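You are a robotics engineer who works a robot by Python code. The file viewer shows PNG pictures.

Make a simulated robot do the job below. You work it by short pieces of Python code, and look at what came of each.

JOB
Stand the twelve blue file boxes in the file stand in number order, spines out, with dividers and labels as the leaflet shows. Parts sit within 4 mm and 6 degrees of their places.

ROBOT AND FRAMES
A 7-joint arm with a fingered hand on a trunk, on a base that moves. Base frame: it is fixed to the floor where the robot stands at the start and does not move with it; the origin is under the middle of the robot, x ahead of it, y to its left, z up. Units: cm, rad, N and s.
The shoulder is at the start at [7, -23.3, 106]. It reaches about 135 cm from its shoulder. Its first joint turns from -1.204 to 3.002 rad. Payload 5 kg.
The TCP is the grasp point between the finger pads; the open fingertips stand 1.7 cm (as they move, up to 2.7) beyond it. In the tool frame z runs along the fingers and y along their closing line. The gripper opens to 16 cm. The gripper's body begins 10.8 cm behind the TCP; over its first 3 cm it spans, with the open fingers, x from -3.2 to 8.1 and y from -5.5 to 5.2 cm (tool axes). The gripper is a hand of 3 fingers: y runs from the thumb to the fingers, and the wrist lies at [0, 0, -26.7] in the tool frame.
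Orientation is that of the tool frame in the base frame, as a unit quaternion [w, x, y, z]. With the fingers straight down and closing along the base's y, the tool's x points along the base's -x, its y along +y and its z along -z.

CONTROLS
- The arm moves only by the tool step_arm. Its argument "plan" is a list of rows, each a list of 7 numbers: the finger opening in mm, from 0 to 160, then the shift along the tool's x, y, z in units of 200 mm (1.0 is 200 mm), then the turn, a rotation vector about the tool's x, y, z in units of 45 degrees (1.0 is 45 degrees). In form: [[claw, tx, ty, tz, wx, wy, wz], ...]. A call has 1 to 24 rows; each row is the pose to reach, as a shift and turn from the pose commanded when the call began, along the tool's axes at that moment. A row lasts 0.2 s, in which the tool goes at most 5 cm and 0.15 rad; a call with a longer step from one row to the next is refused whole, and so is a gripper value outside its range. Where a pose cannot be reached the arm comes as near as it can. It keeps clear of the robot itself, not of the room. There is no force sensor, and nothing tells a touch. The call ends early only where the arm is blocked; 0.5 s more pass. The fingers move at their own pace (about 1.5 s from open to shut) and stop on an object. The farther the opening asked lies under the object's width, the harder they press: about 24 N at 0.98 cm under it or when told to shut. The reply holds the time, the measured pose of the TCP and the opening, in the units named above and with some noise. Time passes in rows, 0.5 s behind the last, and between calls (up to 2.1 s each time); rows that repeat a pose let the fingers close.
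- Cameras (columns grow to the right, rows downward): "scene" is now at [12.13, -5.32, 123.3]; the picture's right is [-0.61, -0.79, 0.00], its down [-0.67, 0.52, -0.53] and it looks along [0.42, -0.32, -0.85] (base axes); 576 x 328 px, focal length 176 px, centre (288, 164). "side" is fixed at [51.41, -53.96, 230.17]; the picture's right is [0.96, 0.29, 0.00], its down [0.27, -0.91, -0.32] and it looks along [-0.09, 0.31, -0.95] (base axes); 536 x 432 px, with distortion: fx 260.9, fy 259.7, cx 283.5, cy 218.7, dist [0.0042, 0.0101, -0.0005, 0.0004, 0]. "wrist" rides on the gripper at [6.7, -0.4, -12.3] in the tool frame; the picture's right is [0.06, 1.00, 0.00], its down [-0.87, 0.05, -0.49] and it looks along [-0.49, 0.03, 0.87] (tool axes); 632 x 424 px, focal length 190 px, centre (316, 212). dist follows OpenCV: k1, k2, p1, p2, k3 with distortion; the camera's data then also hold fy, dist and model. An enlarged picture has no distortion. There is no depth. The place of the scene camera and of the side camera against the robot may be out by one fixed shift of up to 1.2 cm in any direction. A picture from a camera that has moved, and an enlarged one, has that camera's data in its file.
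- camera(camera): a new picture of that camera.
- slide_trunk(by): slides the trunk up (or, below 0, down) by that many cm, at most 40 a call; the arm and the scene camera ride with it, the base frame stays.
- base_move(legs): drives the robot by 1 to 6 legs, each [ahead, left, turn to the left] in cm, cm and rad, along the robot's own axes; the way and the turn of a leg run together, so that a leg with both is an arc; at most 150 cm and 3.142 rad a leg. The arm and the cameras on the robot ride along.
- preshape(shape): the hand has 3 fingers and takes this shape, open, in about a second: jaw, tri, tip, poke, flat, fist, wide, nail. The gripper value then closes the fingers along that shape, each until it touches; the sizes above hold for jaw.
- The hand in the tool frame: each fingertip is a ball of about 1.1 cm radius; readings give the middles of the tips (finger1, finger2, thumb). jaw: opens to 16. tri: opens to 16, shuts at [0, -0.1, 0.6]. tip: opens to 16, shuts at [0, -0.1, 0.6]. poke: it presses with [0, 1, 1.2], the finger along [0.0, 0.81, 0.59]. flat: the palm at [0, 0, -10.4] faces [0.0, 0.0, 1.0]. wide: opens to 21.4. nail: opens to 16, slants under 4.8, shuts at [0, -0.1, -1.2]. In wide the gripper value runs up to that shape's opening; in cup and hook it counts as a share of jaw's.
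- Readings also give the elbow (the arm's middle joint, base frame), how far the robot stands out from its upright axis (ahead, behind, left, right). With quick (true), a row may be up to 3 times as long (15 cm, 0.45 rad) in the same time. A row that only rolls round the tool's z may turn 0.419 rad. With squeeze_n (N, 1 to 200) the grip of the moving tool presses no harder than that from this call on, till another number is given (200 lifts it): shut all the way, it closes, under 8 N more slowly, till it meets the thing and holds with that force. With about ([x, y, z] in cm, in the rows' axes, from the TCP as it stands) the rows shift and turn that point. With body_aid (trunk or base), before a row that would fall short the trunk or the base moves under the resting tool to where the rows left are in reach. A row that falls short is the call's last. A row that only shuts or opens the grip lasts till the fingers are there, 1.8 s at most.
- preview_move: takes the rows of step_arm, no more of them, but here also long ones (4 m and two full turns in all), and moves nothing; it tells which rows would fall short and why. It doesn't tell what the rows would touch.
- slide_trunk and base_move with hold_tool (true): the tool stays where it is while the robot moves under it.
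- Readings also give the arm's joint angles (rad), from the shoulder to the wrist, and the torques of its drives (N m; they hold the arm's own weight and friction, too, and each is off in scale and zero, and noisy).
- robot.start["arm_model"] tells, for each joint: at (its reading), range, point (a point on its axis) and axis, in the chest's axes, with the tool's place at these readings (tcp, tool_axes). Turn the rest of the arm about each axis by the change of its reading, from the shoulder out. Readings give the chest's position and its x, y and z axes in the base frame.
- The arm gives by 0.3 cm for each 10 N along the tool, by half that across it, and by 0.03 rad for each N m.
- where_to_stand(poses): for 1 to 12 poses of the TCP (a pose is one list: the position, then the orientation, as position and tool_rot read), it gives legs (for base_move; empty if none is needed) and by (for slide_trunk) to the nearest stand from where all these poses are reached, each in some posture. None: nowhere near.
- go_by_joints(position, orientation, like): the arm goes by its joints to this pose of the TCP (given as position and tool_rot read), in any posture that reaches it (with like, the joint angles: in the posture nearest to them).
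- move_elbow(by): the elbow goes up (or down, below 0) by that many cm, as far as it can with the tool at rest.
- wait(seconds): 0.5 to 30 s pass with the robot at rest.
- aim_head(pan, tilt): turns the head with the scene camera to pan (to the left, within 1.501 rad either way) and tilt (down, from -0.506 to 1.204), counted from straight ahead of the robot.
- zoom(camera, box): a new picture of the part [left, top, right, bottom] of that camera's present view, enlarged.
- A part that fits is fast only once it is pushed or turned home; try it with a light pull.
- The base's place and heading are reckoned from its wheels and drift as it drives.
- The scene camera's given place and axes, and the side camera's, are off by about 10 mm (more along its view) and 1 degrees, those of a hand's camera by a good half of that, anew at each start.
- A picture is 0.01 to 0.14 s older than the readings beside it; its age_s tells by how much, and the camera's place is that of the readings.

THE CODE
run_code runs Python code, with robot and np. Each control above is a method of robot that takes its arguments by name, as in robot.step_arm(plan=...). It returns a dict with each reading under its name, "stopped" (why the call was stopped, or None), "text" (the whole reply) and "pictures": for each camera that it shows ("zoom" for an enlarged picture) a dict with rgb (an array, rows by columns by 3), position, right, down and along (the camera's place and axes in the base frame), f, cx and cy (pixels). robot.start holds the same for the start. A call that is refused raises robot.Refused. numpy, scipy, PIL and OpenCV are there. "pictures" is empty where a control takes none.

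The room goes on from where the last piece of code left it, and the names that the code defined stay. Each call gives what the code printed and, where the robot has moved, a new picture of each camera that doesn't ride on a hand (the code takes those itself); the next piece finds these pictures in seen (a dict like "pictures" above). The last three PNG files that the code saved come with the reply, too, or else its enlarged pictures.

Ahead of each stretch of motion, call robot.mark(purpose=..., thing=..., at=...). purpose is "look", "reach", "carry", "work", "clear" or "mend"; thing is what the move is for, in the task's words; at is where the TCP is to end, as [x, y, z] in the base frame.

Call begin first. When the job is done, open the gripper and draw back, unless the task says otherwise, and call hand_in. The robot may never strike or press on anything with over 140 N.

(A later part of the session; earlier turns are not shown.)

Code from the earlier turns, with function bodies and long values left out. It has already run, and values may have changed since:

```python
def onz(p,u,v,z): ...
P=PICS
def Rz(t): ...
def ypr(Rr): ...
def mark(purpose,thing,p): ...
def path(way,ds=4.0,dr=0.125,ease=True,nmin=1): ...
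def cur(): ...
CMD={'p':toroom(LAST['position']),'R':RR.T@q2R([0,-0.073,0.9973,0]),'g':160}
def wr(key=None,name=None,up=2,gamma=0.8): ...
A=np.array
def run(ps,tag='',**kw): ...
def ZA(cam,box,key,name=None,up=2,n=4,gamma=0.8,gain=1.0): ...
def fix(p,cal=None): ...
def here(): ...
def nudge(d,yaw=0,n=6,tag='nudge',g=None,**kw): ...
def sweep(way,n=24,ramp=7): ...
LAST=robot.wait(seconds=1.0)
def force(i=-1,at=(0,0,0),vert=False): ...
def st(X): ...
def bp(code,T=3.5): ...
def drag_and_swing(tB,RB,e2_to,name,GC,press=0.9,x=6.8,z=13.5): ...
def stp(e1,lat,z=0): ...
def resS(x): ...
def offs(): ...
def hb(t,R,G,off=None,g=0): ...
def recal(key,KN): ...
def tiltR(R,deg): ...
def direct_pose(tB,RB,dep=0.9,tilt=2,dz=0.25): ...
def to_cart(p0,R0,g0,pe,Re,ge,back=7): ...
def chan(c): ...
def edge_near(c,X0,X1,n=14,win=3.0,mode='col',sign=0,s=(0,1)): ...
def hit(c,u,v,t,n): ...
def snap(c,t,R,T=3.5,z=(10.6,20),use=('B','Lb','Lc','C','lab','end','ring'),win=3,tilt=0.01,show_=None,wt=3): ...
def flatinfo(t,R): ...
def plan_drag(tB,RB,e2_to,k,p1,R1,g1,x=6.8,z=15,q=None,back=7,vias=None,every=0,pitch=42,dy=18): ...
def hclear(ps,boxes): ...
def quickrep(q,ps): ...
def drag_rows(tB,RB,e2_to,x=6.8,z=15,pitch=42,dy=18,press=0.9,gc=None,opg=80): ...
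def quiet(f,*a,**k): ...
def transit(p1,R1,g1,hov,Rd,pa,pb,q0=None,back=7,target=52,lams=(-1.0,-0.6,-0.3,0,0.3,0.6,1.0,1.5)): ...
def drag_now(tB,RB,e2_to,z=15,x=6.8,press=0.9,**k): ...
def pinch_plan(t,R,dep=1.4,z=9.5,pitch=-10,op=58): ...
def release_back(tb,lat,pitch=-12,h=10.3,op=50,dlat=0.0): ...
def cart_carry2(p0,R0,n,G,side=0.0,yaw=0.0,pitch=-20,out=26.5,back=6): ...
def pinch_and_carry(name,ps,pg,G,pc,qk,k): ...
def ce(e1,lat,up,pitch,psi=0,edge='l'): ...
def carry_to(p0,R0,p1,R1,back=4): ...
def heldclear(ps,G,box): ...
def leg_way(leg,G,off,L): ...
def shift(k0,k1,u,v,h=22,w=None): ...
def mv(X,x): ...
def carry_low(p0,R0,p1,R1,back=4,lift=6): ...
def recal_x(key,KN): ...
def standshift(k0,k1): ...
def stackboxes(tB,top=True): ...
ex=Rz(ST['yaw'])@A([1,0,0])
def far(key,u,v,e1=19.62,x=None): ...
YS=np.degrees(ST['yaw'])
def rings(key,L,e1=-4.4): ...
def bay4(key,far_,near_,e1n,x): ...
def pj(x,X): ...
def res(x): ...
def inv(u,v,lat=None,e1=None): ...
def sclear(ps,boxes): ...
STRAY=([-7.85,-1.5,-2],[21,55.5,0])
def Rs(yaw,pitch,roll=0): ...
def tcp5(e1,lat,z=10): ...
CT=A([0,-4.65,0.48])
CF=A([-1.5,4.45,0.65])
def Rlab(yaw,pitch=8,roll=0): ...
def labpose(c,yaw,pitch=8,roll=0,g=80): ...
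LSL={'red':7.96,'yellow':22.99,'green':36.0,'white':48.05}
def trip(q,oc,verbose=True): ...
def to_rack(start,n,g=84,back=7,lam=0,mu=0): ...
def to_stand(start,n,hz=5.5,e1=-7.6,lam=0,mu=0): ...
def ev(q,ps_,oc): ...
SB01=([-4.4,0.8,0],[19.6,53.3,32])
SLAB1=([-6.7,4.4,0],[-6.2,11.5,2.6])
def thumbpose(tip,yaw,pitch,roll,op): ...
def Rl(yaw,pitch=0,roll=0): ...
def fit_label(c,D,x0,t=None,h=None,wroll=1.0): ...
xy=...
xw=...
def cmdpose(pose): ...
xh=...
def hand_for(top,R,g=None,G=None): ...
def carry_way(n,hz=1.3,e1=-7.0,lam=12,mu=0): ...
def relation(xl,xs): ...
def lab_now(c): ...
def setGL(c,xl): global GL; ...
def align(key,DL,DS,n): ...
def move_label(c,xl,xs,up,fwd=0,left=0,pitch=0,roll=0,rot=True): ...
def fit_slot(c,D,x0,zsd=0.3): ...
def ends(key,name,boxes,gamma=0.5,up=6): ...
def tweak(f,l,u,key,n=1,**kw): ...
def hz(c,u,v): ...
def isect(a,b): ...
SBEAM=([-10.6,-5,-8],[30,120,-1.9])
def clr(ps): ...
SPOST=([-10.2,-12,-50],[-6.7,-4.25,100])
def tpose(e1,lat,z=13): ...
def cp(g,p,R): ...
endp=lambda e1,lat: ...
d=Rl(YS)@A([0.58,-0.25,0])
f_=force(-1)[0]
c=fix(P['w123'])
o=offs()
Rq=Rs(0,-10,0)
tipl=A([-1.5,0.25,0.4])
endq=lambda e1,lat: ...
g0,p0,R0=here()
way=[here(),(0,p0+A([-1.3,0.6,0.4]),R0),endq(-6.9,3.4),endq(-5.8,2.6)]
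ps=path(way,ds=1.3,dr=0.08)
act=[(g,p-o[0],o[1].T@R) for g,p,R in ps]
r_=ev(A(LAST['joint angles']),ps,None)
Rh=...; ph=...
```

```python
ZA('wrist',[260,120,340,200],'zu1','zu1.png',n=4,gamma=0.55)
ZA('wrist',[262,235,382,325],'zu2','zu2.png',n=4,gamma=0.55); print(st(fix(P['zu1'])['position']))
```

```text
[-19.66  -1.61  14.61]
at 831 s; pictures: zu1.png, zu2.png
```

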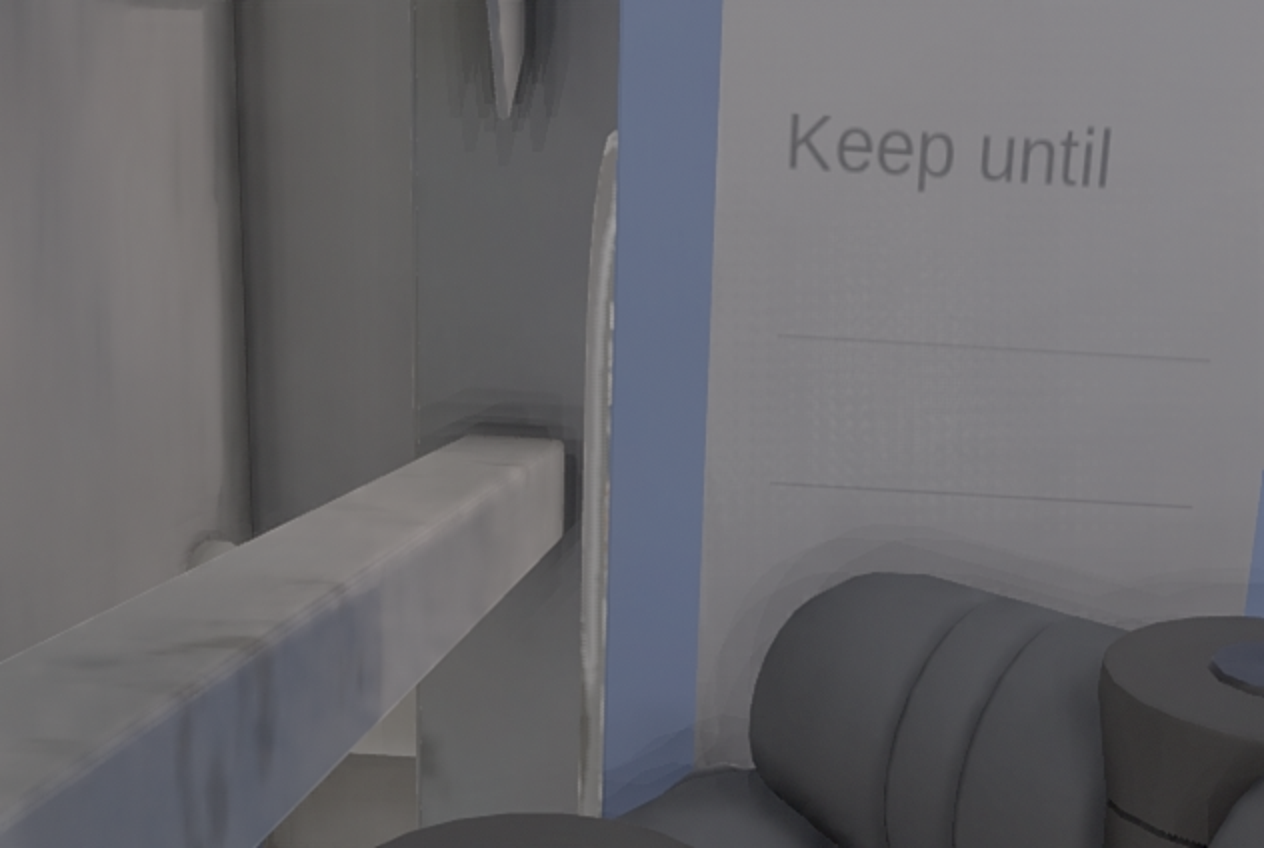

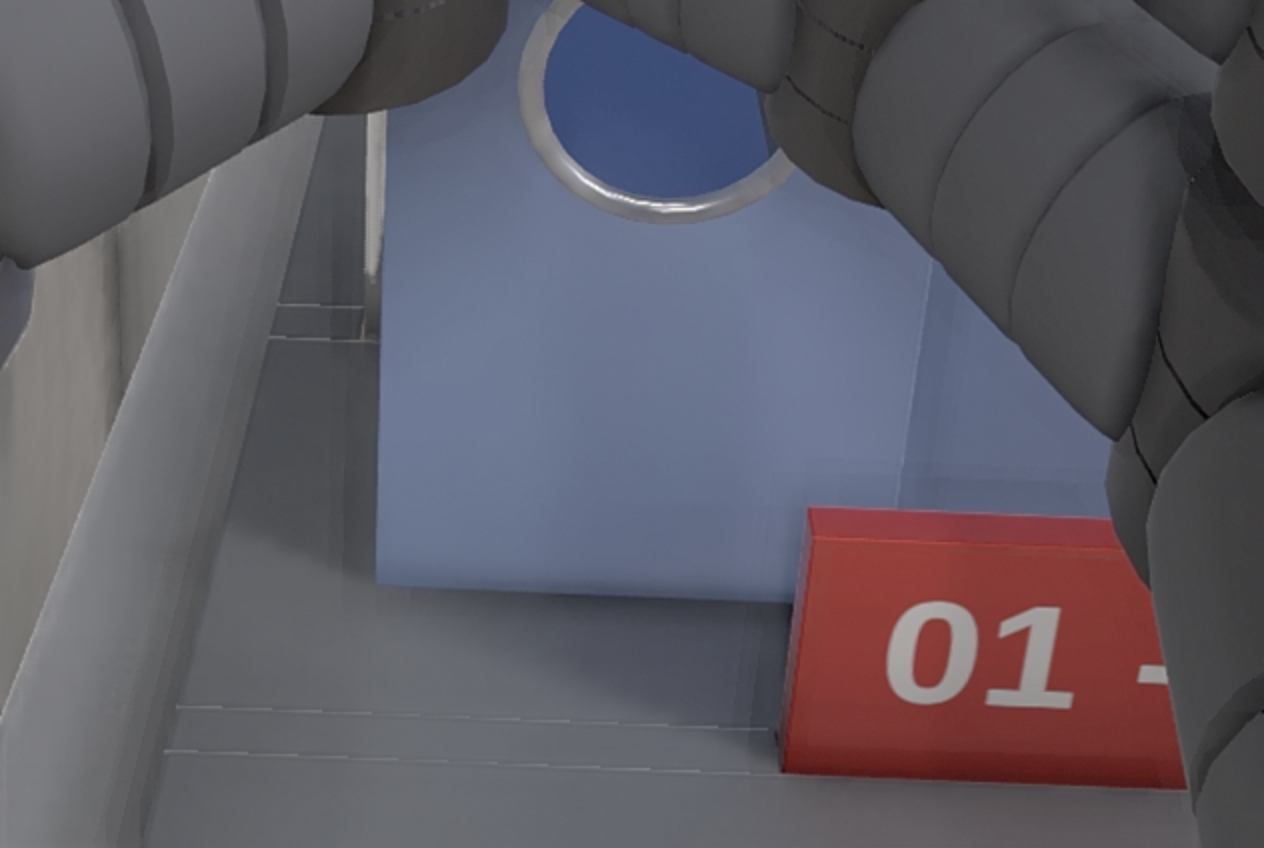

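```python
c=fix(P['zu1']); print('wire L',[st(hit(c,u,v,stp(0,0),ex)) for u,v in [(587,320),(579,800)]],'box',[st(hit(c,u,v,stp(-4.5,0),ex)) for u,v in [(621,0),(603,810)]])
c=fix(P['zu2']); print('wire L',[st(hit(c,u,v,stp(0,0),ex)) for u,v in [(365,120),(364,300)]],'box',[st(hit(c,u,v,stp(-4.5,0),ex)) for u,v in [(387,115)]])
for n,(u,v) in {'01 fL':(376,584),'01 f':(790,604),'hole fL':(359,341),'hole bL':(362,307),'tray':(270,338),'slot f':(165,750),'slot b':(177,706),'red':(782,772)}.items(): print(n,st(onz(c,u/2,v/2,92.05)))
```

```text
wire L [array([ 0.  ,  0.32, 13.95]), array([0.  , 0.28, 9.36])] box [array([-4.5, -0.3, 16.2]), array([-4.5 , -0.34, 10.49])]
wire L [array([-0.  ,  0.28,  3.  ]), array([0.  , 0.24, 0.34])] box [array([-4.5 , -0.36,  5.73])]
01 fL [-4.49 -0.39  0.  ]
01 f [-4.49 -4.84  0.  ]
hole fL [-0.4   0.25  0.  ]
hole bL [0.31 0.29 0.  ]
tray [-0.43  1.39  0.  ]
slot f [-6.69  1.39  0.  ]
slot b [-6.17  1.39  0.  ]
red [-6.62 -4.52  0.  ]
at 831 s; pictures: none, as the robot has not moved
```

```python
OFFR=A([0.27,-0.14,-0.12])
def rack_way(x,lam=0,mu=0,back=6):
    g0,p0,R0=here(); y=x[3]; f=Rz(np.radians(y))@A([1,0,0]); c=x[:3]+Rl(*x[3:6])@A([0,0,-0.8])
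    gp=labpose(c+OFFR,y+0.3,g=84); y0,pt0,_=ypr(R0); e=gp[1]
    mid=A([0.5*(p0[0]-back+e[0])+3,0.45*p0[1]+0.55*e[1]+5,0.45*p0[2]+0.55*e[2]+5])
    return [here(),(g0,p0+A([-back*0.55,-1.0,0.5]),R0),(0.5*g0+42,p0+A([-back-1.5,-8,0.0]),Rlab(y0-9,0.5*pt0+4+0.25*mu)),(84,mid,Rlab(-48+lam,12+mu)),(84,e+A([1.5,11,4.5]),Rlab(y+6,9+0.3*mu)),(84,e-3.0*f+A([0,0,0.7]),gp[2]),gp]
def pick_way(x,tries=((0,0),(12,0),(0,-12),(12,-12),(-10,-12),(12,10))):
    out=[]
    for lam,mu in tries:
        W=rack_way(x,lam,mu); pc=path(W[:-1],ds=4.4,dr=0.13,ease=(True,False))+path(W[-2:],ds=1.6,ease=(False,True)); pc,qk=quiet(sweep,W,24,6); q,r=ev(A(LAST['joint angles']),pc,None); print(lam,mu,qk,q.round(2),r); out.append((pc,qk))
    return out
ws=pick_way(xy)
```

```text
0 0 True [0.37 0.63 1.12 0.62 1.13 0.04 1.59] {'n': 24, 'sw': -24, 'marg': 0.26, 'j': 5, 'err': 0.02, 'body': 4.0, 'arm': (3.9, 'green'), 'hand': (1.9, 'postL')}
12 0 True [0.37 0.63 1.1  0.61 1.13 0.03 1.6 ] {'n': 24, 'sw': -23, 'marg': 0.29, 'j': 5, 'err': 0.02, 'body': 4.1, 'arm': (4.1, 'green'), 'hand': (1.9, 'postL')}
0 -12 True [0.38 0.63 1.12 0.62 1.13 0.05 1.58] {'n': 24, 'sw': -24, 'marg': 0.28, 'j': 5, 'err': 0.02, 'body': 4.1, 'arm': (4.8, 'green'), 'hand': (1.9, 'postL')}
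12 -12 True [0.37 0.63 1.11 0.62 1.13 0.04 1.59] {'n': 24, 'sw': -24, 'marg': 0.29, 'j': 5, 'err': 0.02, 'body': 4.1, 'arm': (4.8, 'green'), 'hand': (1.9, 'postL')}
-10 -12 True [0.39 0.62 1.15 0.63 1.11 0.08 1.56] {'n': 24, 'sw': -26, 'marg': 0.21, 'j': 5, 'err': 0.02, 'body': 4.0, 'arm': (4.8, 'green'), 'hand': (1.9, 'postL')}
12 10 True [0.37 0.63 1.1  0.61 1.14 0.03 1.6 ] {'n': 24, 'sw': -23, 'marg': 0.29, 'j': 5, 'err': 0.03, 'body': 4.1, 'arm': (3.2, 'green'), 'hand': (1.9, 'postL')}
at 831 s; pictures: none, as the robot has not moved
```

```python
def rack_way(x,lam=0,mu=0,first=((-2.5,-3,0.5),(-6,-13,0))):
    g0,p0,R0=here(); y=x[3]; f=Rz(np.radians(y))@A([1,0,0]); c=x[:3]+Rl(*x[3:6])@A([0,0,-0.8])
    gp=labpose(c+OFFR,y+0.3,g=84); y0,pt0,_=ypr(R0); e=gp[1]
    mid=A([0.5*(p0[0]-6+e[0])+3,0.45*p0[1]+0.55*e[1]+5,0.45*p0[2]+0.55*e[2]+5])
    return [here(),(g0,p0+A(first[0]),R0),(0.5*g0+42,p0+A(first[1]),Rlab(y0-6,0.7*pt0+2+0.25*mu)),(84,mid,Rlab(-48+lam,12+mu)),(84,e+A([1.5,12,5]),Rlab(y+6,9+0.3*mu)),(84,e-2.6*f+A([0,0,0.5]),gp[2])],gp
W,gp=rack_way(xy,14,-8); pc,qk=sweep(W,24,6); q,r=ev(A(LAST['joint angles']),pc,None); print(q.round(2),r); print(sclear(pc,[SB01])[:9],sclear(pc,[SPOST])[:9],sclear(pc,[SLAB1])[:9])
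if r['arm'][0]>=4.5:
    mark('reach','yellow label 04-06',gp[1]); run(pc,'toyel',quick=qk); print(offs()[0],LAST['fingertips'])
    wr('w125'); ZA('wrist',[220,150,410,270],'zl14','zl14.png',n=2)
```

```text
sweep: max step 7.3 0.117
[0.37 0.58 1.1  0.7  1.15 0.03 1.55] {'n': 24, 'sw': -21, 'marg': 0.29, 'j': 5, 'err': 0.02, 'body': 4.9, 'arm': (6.5, 'green'), 'hand': (2.0, 'postL')}
[0.36 1.28 2.98 4.9  6.42 7.39 8.05 8.5  8.81] [ 1.16  2.44  5.12  8.4  12.42 18.24 24.26 30.29 36.27] [ 4.85  5.33  5.96  6.68  7.92  9.87 13.58 17.7  22.8 ]
toyel t 835.8 stop None room [ 62.36 -36.57  61.51] ypr [-90.21   7.7   -9.38] open 8.37 q [0.36 0.56 1.11 0.76 1.16 0.02 1.52] el [24. 15. 78.] zc 120.12
   model [0.37 0.58 1.1  0.7  1.15 0.03 1.55]
[ 0.15  0.02 -0.17] [[1.48, 5.27, 0.66], [-1.5, 5.23, 0.59], [-0.01, -5.42, 0.52]]
at 836 s; pictures: scene, side, zl14.png
```

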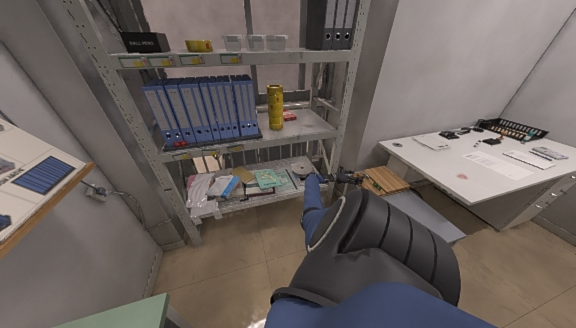

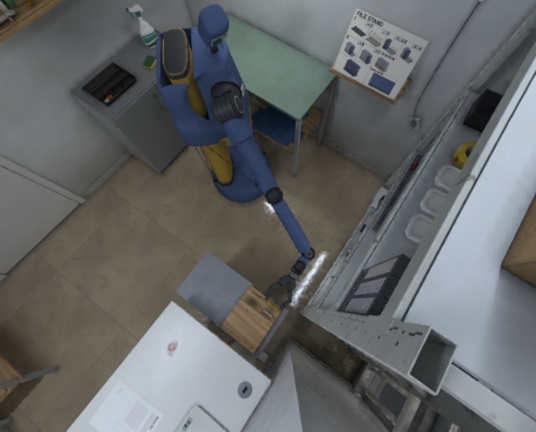

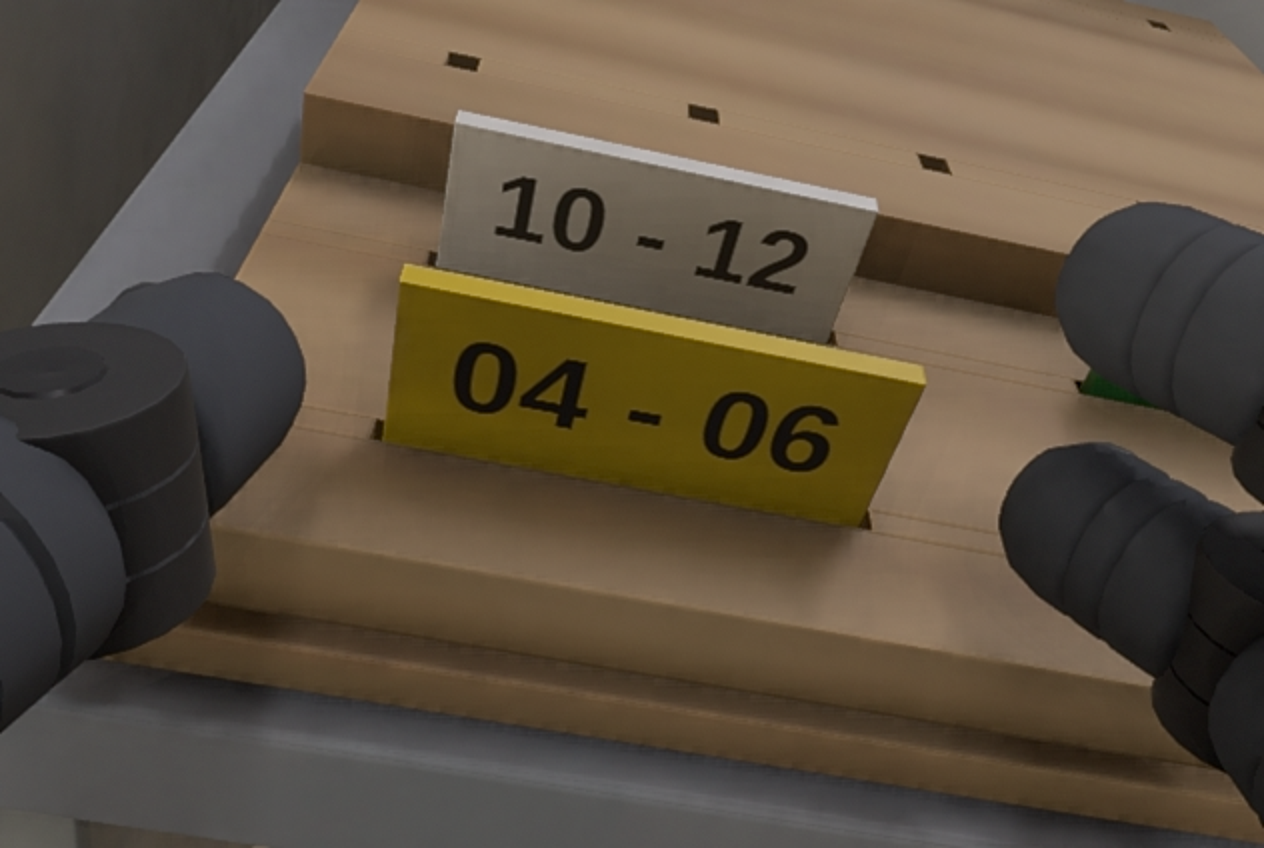

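```python
c5=fix(P['zl5']); GL0=(c5['hR'].T@(xh[:3]-c5['hp'])-A([-0.03,0.2,0]),c5['hR'].T@Rl(xh[3],0,0)); print(GL0[0],ypr(Rl(0)@GL0[1].T))
c=fix(P['zl14'])
xy2=fit_label(c,{'TfL':(400,281),'TbL':(404,264),'TfR':(925,384),'TbR':(922,366),'BfL':(382,441),'BfR':(859,528)},xy[:6],t=0.4)
xw2=fit_label(c,{'TfL':(454,124),'TbL':(458,111),'TfR':(878,212),'TbR':(876,199)},xw[:6],t=0.4)
def grasp_label(x,c,name):
    # label upright through its pinch line
    ctr=x[:3]+Rl(*x[3:6])@A([0,0,-0.8]); top=ctr+A([0,0,0.8])
    g,p,R=hand_for(top,Rl(x[3]),84,GL0); g0,p0,R0=here(); tg=(84,p+(p0-c['hp']),(R0@c['hR'].T)@R)
    ps=path([here(),tg],ds=1.1); mark('reach',name,tg[1]); run(ps,'at')
    ph,Rh=cur(); print('tips',[((ph+Rh@t-x[:3])@Rl(*x[3:6])).round(2) for t in (CT,CF)])
    wr(); ZA('wrist',[220,160,410,270],'zg','zg.png',n=2)
grasp_label(xy2,c,'yellow label 04-06')
```

```text
[0.   0.13 0.44] [-0.39  8.16 -9.58]
label [ 62.15 -39.29  60.97 -89.37  -3.6   -0.29   0.4    2.75] res 0.8
label [ 62.2  -44.25  60.99 -89.66  -6.69  -0.58   0.4    2.9 ] res 0.2
at t 837.0 stop None room [ 62.36 -38.85  61.04] ypr [-89.9    8.46  -9.54] open 8.37 q [0.36 0.59 1.13 0.72 1.12 0.02 1.53] el [24. 14. 79.] zc 120.12
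   model [0.37 0.61 1.13 0.66 1.12 0.04 1.55]
tips [array([-0.08,  4.8 , -0.73]), array([ 0.01, -4.43, -0.78])]
at 837 s; pictures: scene, side, zg.png
```

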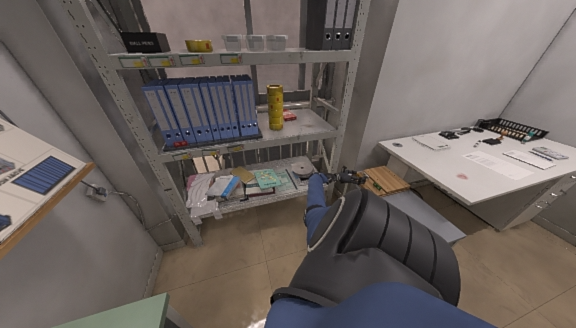

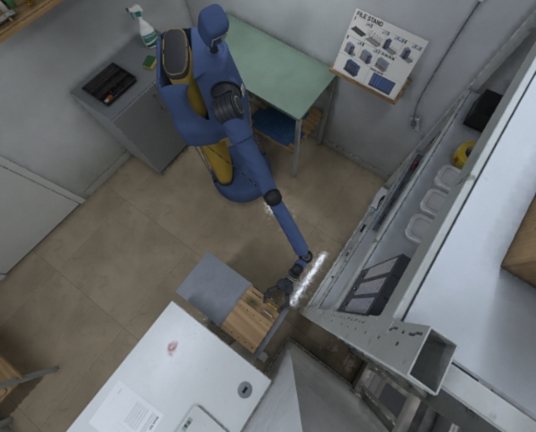

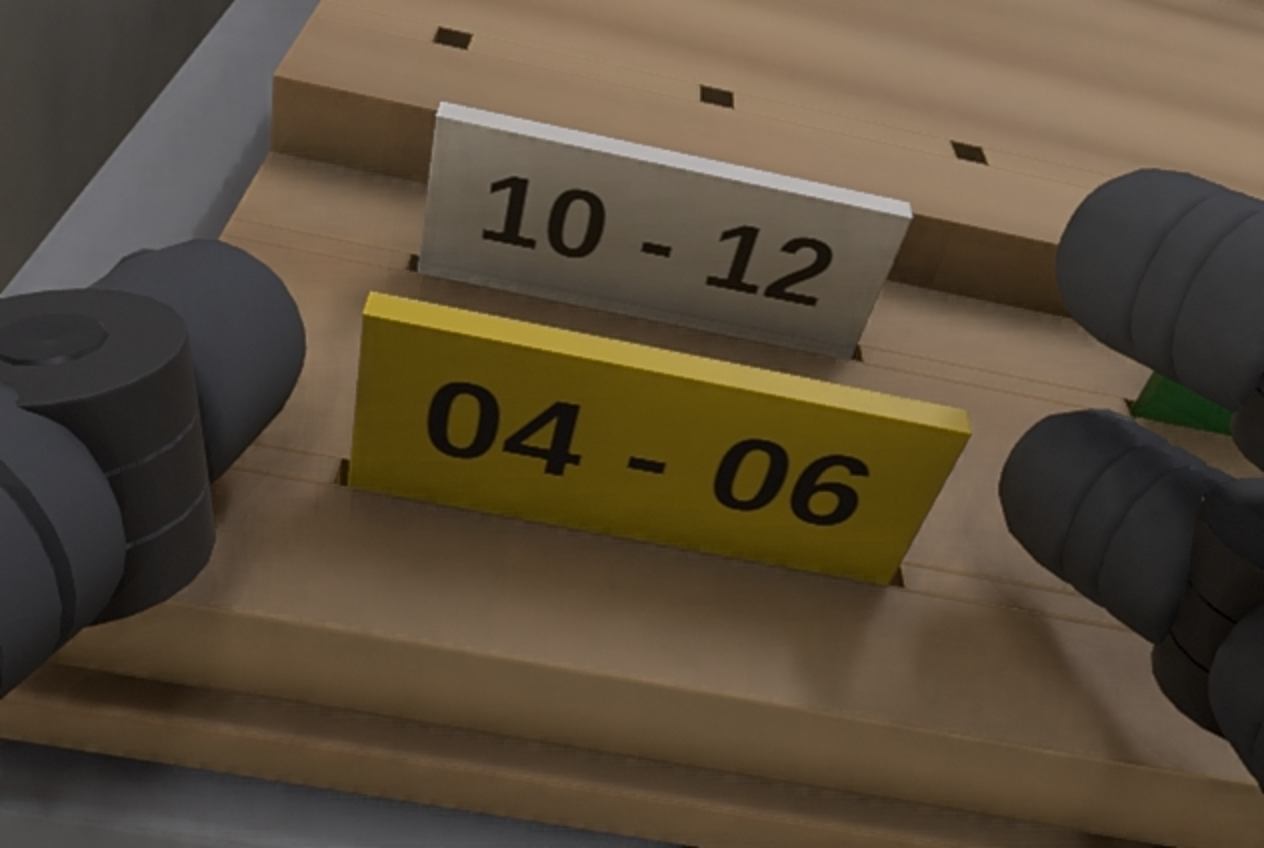

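```python
def pinch_lift(name,f=0.12):
    g0,p0,R0=here(); fw=R0@GL0[1]@A([1,0,0])
    run([(58,p0,R0)],'pinch',squeeze_n=6); print(LAST['fingertips'])
    ps=path([(58,p0,R0),(58,p0+fw*f+A([0,0,0.3]),R0),(58,p0+fw*f+A([0.05,0,1.3]),R0),(58,p0+fw*f+A([0.05,0,2.8]),R0)],ds=0.7)
    mark('carry',name,ps[-1][1]); run(ps,'lift'); print(LAST['fingertips'],force(-1)[0])
    wr(); ZA('wrist',[220,160,410,270],'zh','zh.png',n=2)
pinch_lift('yellow label 04-06')
```

```text
pinch t 838.1 stop None room [ 62.35 -38.85  61.01] ypr [-89.84   8.51  -9.6 ] open 6.26 q [0.36 0.59 1.13 0.72 1.12 0.02 1.53] el [24. 14. 79.] zc 120.12
   model [0.37 0.61 1.13 0.66 1.12 0.04 1.55]
[[1.44, 3.91, 0.65], [-1.48, 4.4, 0.58], [0.05, -4.26, 0.46]]
lift t 839.7 stop None room [ 62.34 -38.94  63.72] ypr [-89.84   8.51  -9.6 ] open 6.17 q [ 0.33  0.58  1.1   0.8   1.14 -0.05  1.49] el [24. 13. 78.] zc 120.06
   model [ 0.36  0.59  1.12  0.76  1.13 -0.01  1.49]
[[1.55, 3.8, 0.6], [-1.48, 4.4, 0.58], [0.05, -4.26, 0.46]] [-0.1 -1.4  0. ]
at 840 s; pictures: scene, side, zh.png
```

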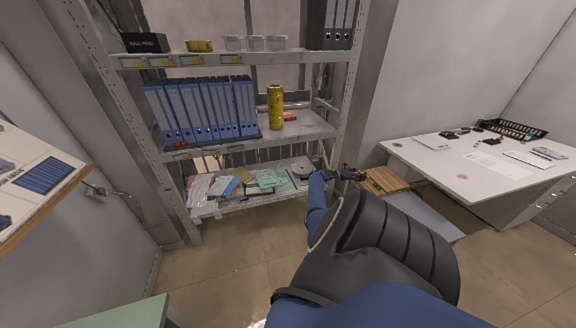

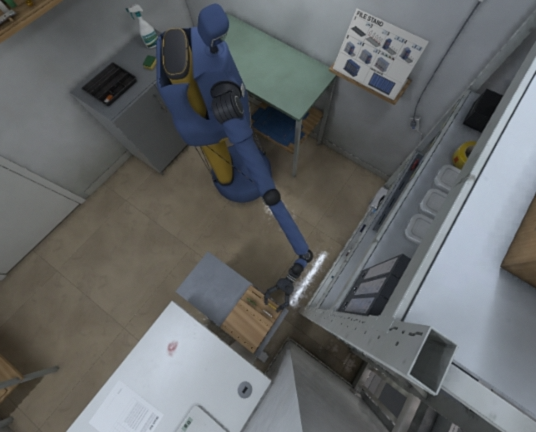

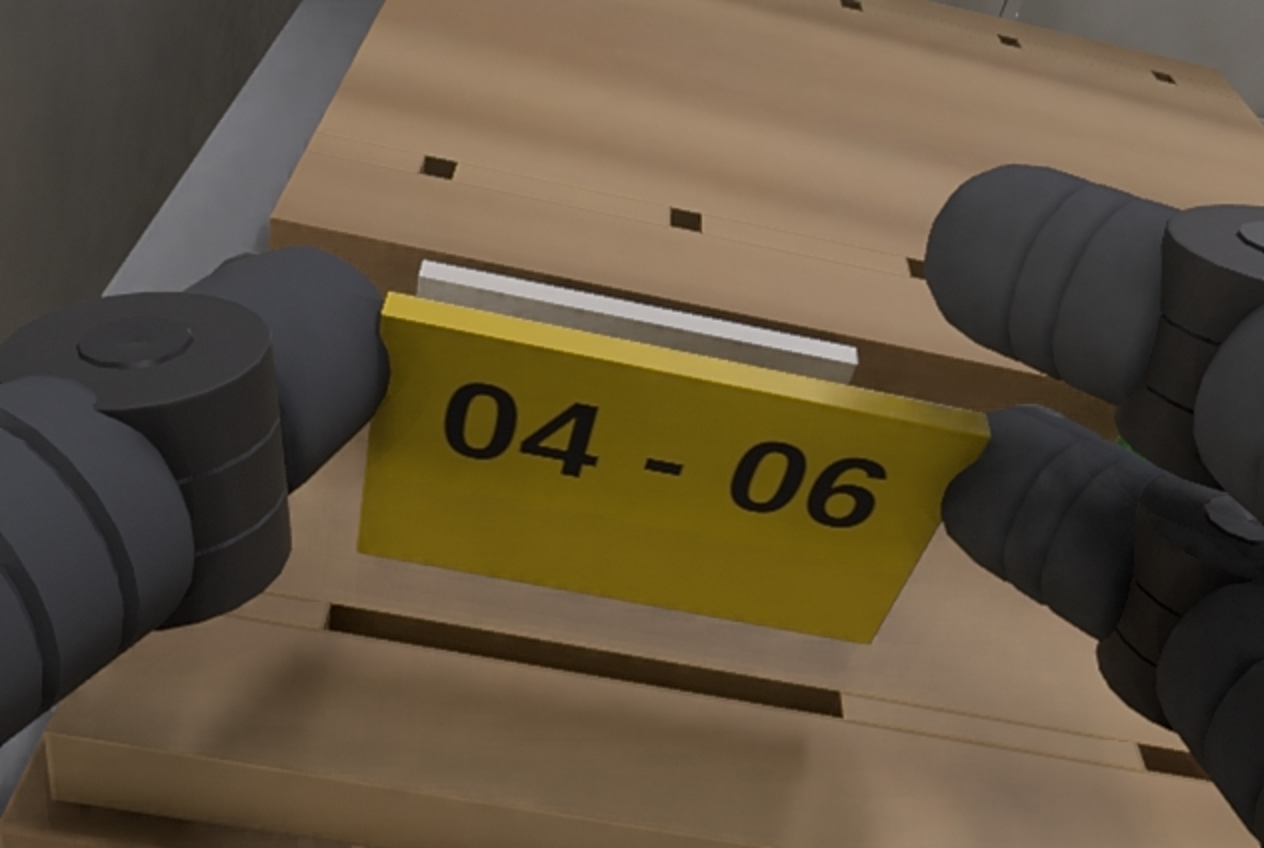

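```python
c=fix(P['zh']); GL=GL0
xl=fit_label(c,{'TfL':(381,313),'TbL':(387,292),'TfR':(990,436),'TbR':(986,413),'BfL':(357,551),'BfR':(871,643)},lab_now(c),t=0.4,h=4.0,wroll=10); setGL(c,xl)
def carry_way(n,hz=0.9,e1=-6.75,lam=12,mu=0,lp=0,off=(-0.12,-0.3,0.15)):
    g0,p0,R0=here(); y0=ypr(R0)[0]; R=Rl(YS+0.4,lp); hv=hand_for(stp(e1,LSL[n],hz)+R@A([0,0,4.0])+A(off),R); p1=hv[1]
    mid=A([0.5*(p1[0]-7+p0[0])+4,0.45*p1[1]+0.55*p0[1]+3,0.45*p1[2]+0.55*p0[2]+6])
    return [here(),(g0,p0+A([1.0,3.5,4.5]),Rlab(y0+5,8+0.2*mu)),(g0,mid,Rlab(-48+lam,8+mu)),(g0,p1+A([-6,-7,1.6]),Rlab(-6,8+0.2*mu)),(g0,p1+A([-2,-1.2,0.8]),hv[2]),hv]
W=carry_way('yellow',lp=-1.5,lam=20); pc,qk=sweep(W,24,6); q,r=ev(A(LAST['joint angles']),pc,None); print(q.round(2),r); print(sclear(pc,[SB01,STRAY])[-8:])
if r['arm'][0]>=4.5 and r['marg']>0.1 and r['body']>3:
    mark('carry','yellow label 04-06',stp(-6.45,LSL['yellow'],2.4)); run(pc,'carry',quick=qk); print(offs()[0])
    wr(); ZA('wrist',[262,222,372,266],'za',n=1); ZA('wrist',[262,222,372,266],'za','za.png',n=4,gamma=0.6)
```

```text
label [ 61.99 -39.36  63.74 -89.26  -4.51  -0.04   0.4    4.  ] res 1.2
sweep: max step 6.4 0.123
[ 0.58  0.09  0.27  1.65  0.65 -0.73  0.95] {'n': 24, 'sw': -8, 'marg': 0.33, 'j': 5, 'err': 0.02, 'body': 6.0, 'arm': (15.1, 'green'), 'hand': (2.5, 'mid')}
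[6.2  6.62 6.65 5.82 3.89 2.01 1.09 0.92]
carry t 844.8 stop None room [83.95 58.72 97.03] ypr [ 1.31 11.36 -9.58] open 6.2 q [ 0.58  0.08  0.28  1.66  0.65 -0.73  0.93] el [17. 46. 76.] zc 119.96
   model [ 0.58  0.09  0.27  1.65  0.65 -0.73  0.95]
[-0.13 -0.24  0.04]
at 845 s; pictures: scene, side, za.png
```

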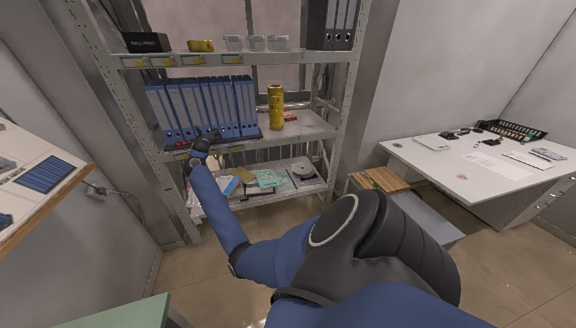

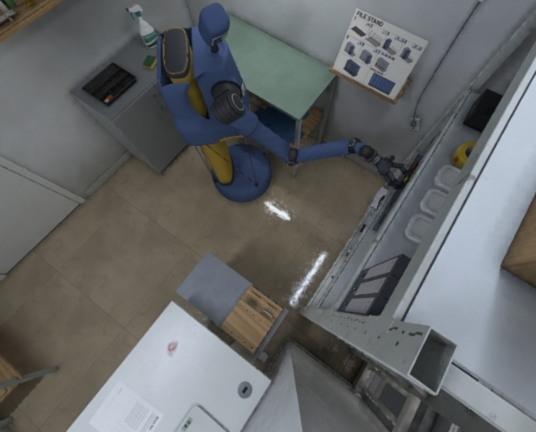

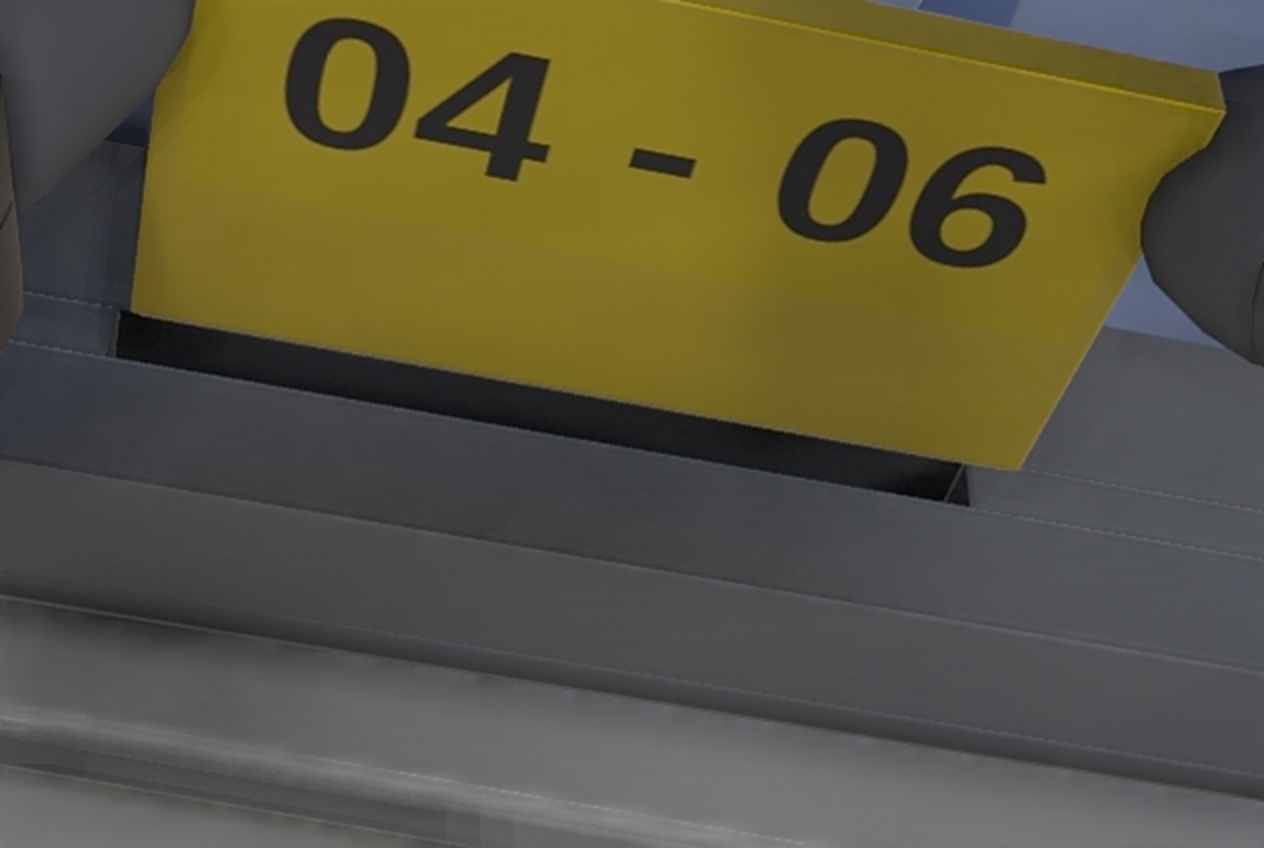

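```python
def look_slot(key='za'):
    ZA('wrist',[262,222,372,266],key,n=1); ZA('wrist',[262,222,372,266],key,key+'.png',n=4,gamma=0.6); print(offs()[0],force(-1)[0])
c,xl,xs,B=align('za',[(130,311),(1019,469)],{'f1':(116,356),'bL':(122,310),'fR':(970,506),'b1':(1264,513),'f2':(1264,558),'b2':(25,293)},'yellow')
tg=move_label(c,xl,xs,0.14,pitch=xl[4]); print(tg[1]-CMD['p'],ypr(tg[2])-ypr(CMD['R']))
run(path([here(),tg],ds=0.4),'al'); look_slot()
```

```text
slot [ -6.48 -22.99   0.02] 0.34 res [-0.9  0.2 -0.4 -0.2  0.5  0.5 -0.   0.6]
bottom L (fwd,left,up) [-0.33  3.38  0.9 ] R [-0.34 -3.62  0.92] mid [-0.33 -0.12  0.91] dyaw -0.13 pitch -1.7 roll -0.14
[ 0.33  0.12 -0.77] [0.16 0.   0.14]
al t 845.9 stop None room [84.13 58.79 96.17] ypr [ 1.2  11.5  -9.69] open 6.2 q [ 0.58  0.08  0.28  1.65  0.64 -0.72  0.94] el [17. 46. 75.] zc 119.95
   model [ 0.58  0.08  0.29  1.64  0.62 -0.72  0.96]
[ 0.02 -0.19  0.13] [-0.4 -0.5  0.2]
at 846 s; pictures: scene, side, za.png
```

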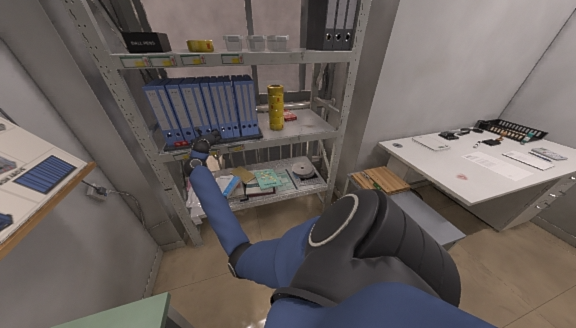

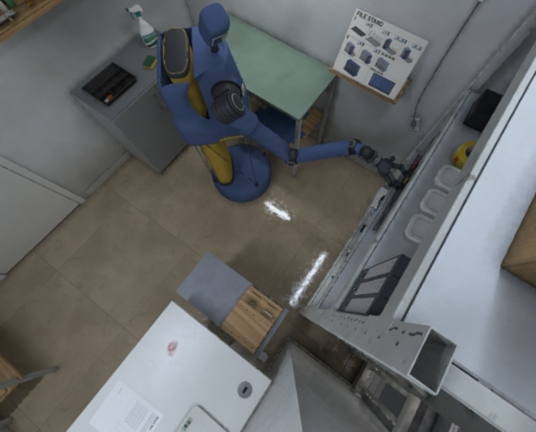

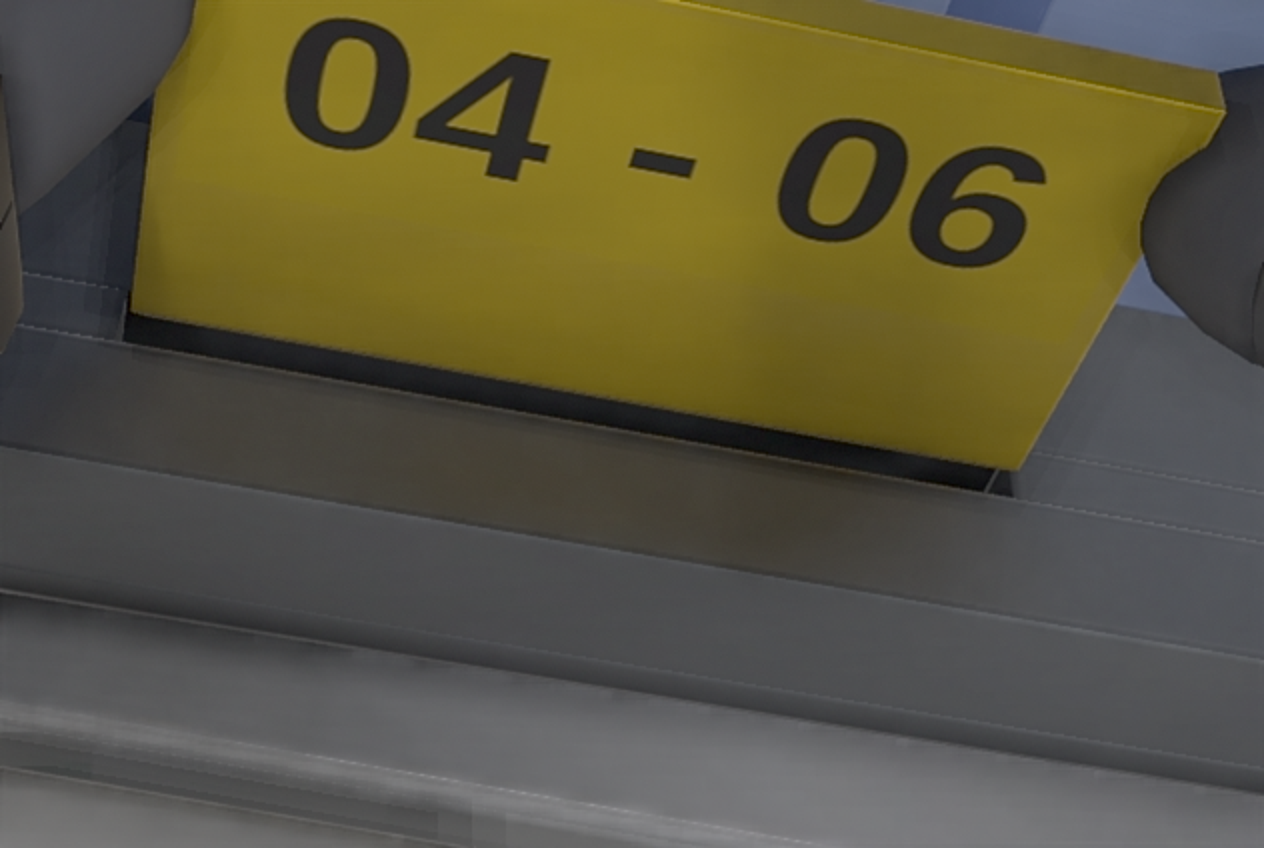

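```python
c,xl,xs,B=align('za',[(130,311),(1019,469)],{'f1':(124,341),'bL':(128,291),'fR':(1016,498),'b1':(1264,493),'f2':(1264,543),'b2':(25,274)},'yellow')
```

```text
slot [ -6.38 -23.09   0.06] 0.39 res [-0.2 -0.1  0.6 -0.   0.  -1.3  1.4  0.8]
bottom L (fwd,left,up) [0.14 3.47 0.14] R [ 0.11 -3.53  0.17] mid [ 0.13 -0.03  0.16] dyaw -0.22 pitch -1.8 roll -0.22
at 846 s; pictures: none, as the robot has not moved
```

```python
def tw(steps):
    g0,p0,R0=here(); run([(g0,p0+Rl(YS)@A(s),R0) for s in steps],'tw'); look_slot()
tw([(-0.11,0.02,-0.05),(-0.11,0.02,-0.2)])
```

```text
tw t 846.6 stop None room [84.14 58.82 96.02] ypr [ 1.2  11.5  -9.69] open 6.2 q [ 0.58  0.08  0.28  1.65  0.64 -0.72  0.95] el [16. 46. 75.] zc 119.95
   model [ 0.57  0.08  0.29  1.64  0.62 -0.72  0.96]
[-0.1  -0.21  0.08] [-1.7  0.1  0.2]
at 847 s; pictures: scene, side, za.png
```

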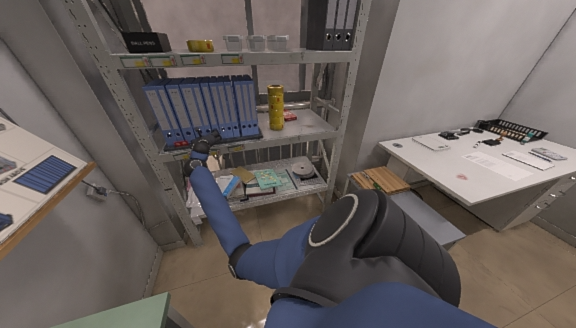

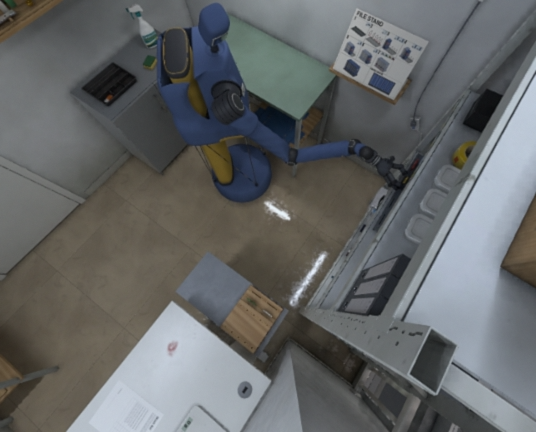

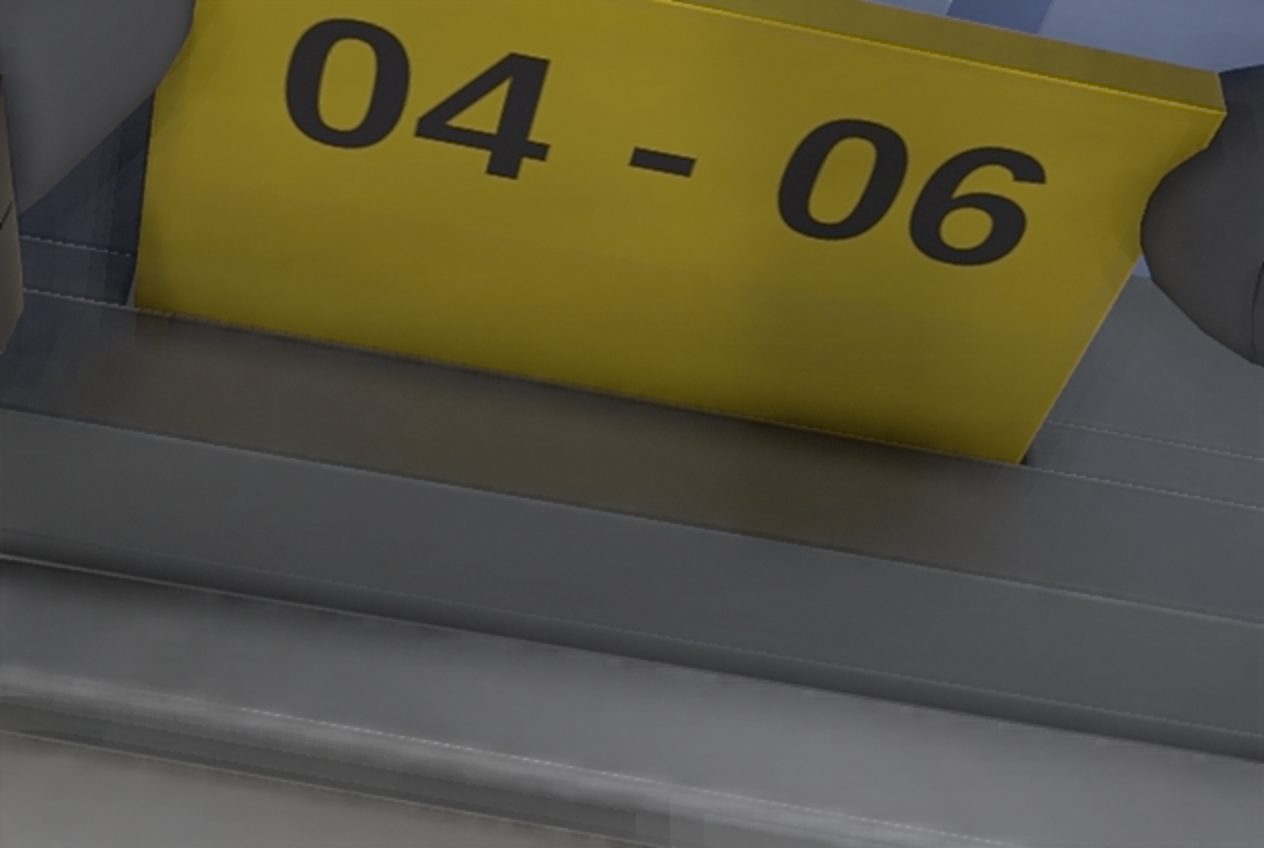

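```python
tw([(0.05,0,-0.25),(0.12,0,-0.65),(0.16,0,-1.1),(0.18,0,-1.45)])
ZA('wrist',[220,160,410,270],'zb','zb.png',n=2,gamma=0.6)
```

```text
tw t 847.7 stop None room [84.21 58.77 94.68] ypr [ 1.29 11.33 -9.74] open 6.2 q [ 0.56  0.08  0.28  1.64  0.62 -0.7   0.97] el [16. 45. 75.] zc 119.81
   model [ 0.56  0.08  0.3   1.63  0.6  -0.7   0.98]
[ 0.01 -0.15 -0.03] [-1.4  0.2  3.5]
at 848 s; pictures: scene, side, za.png, zb.png
```

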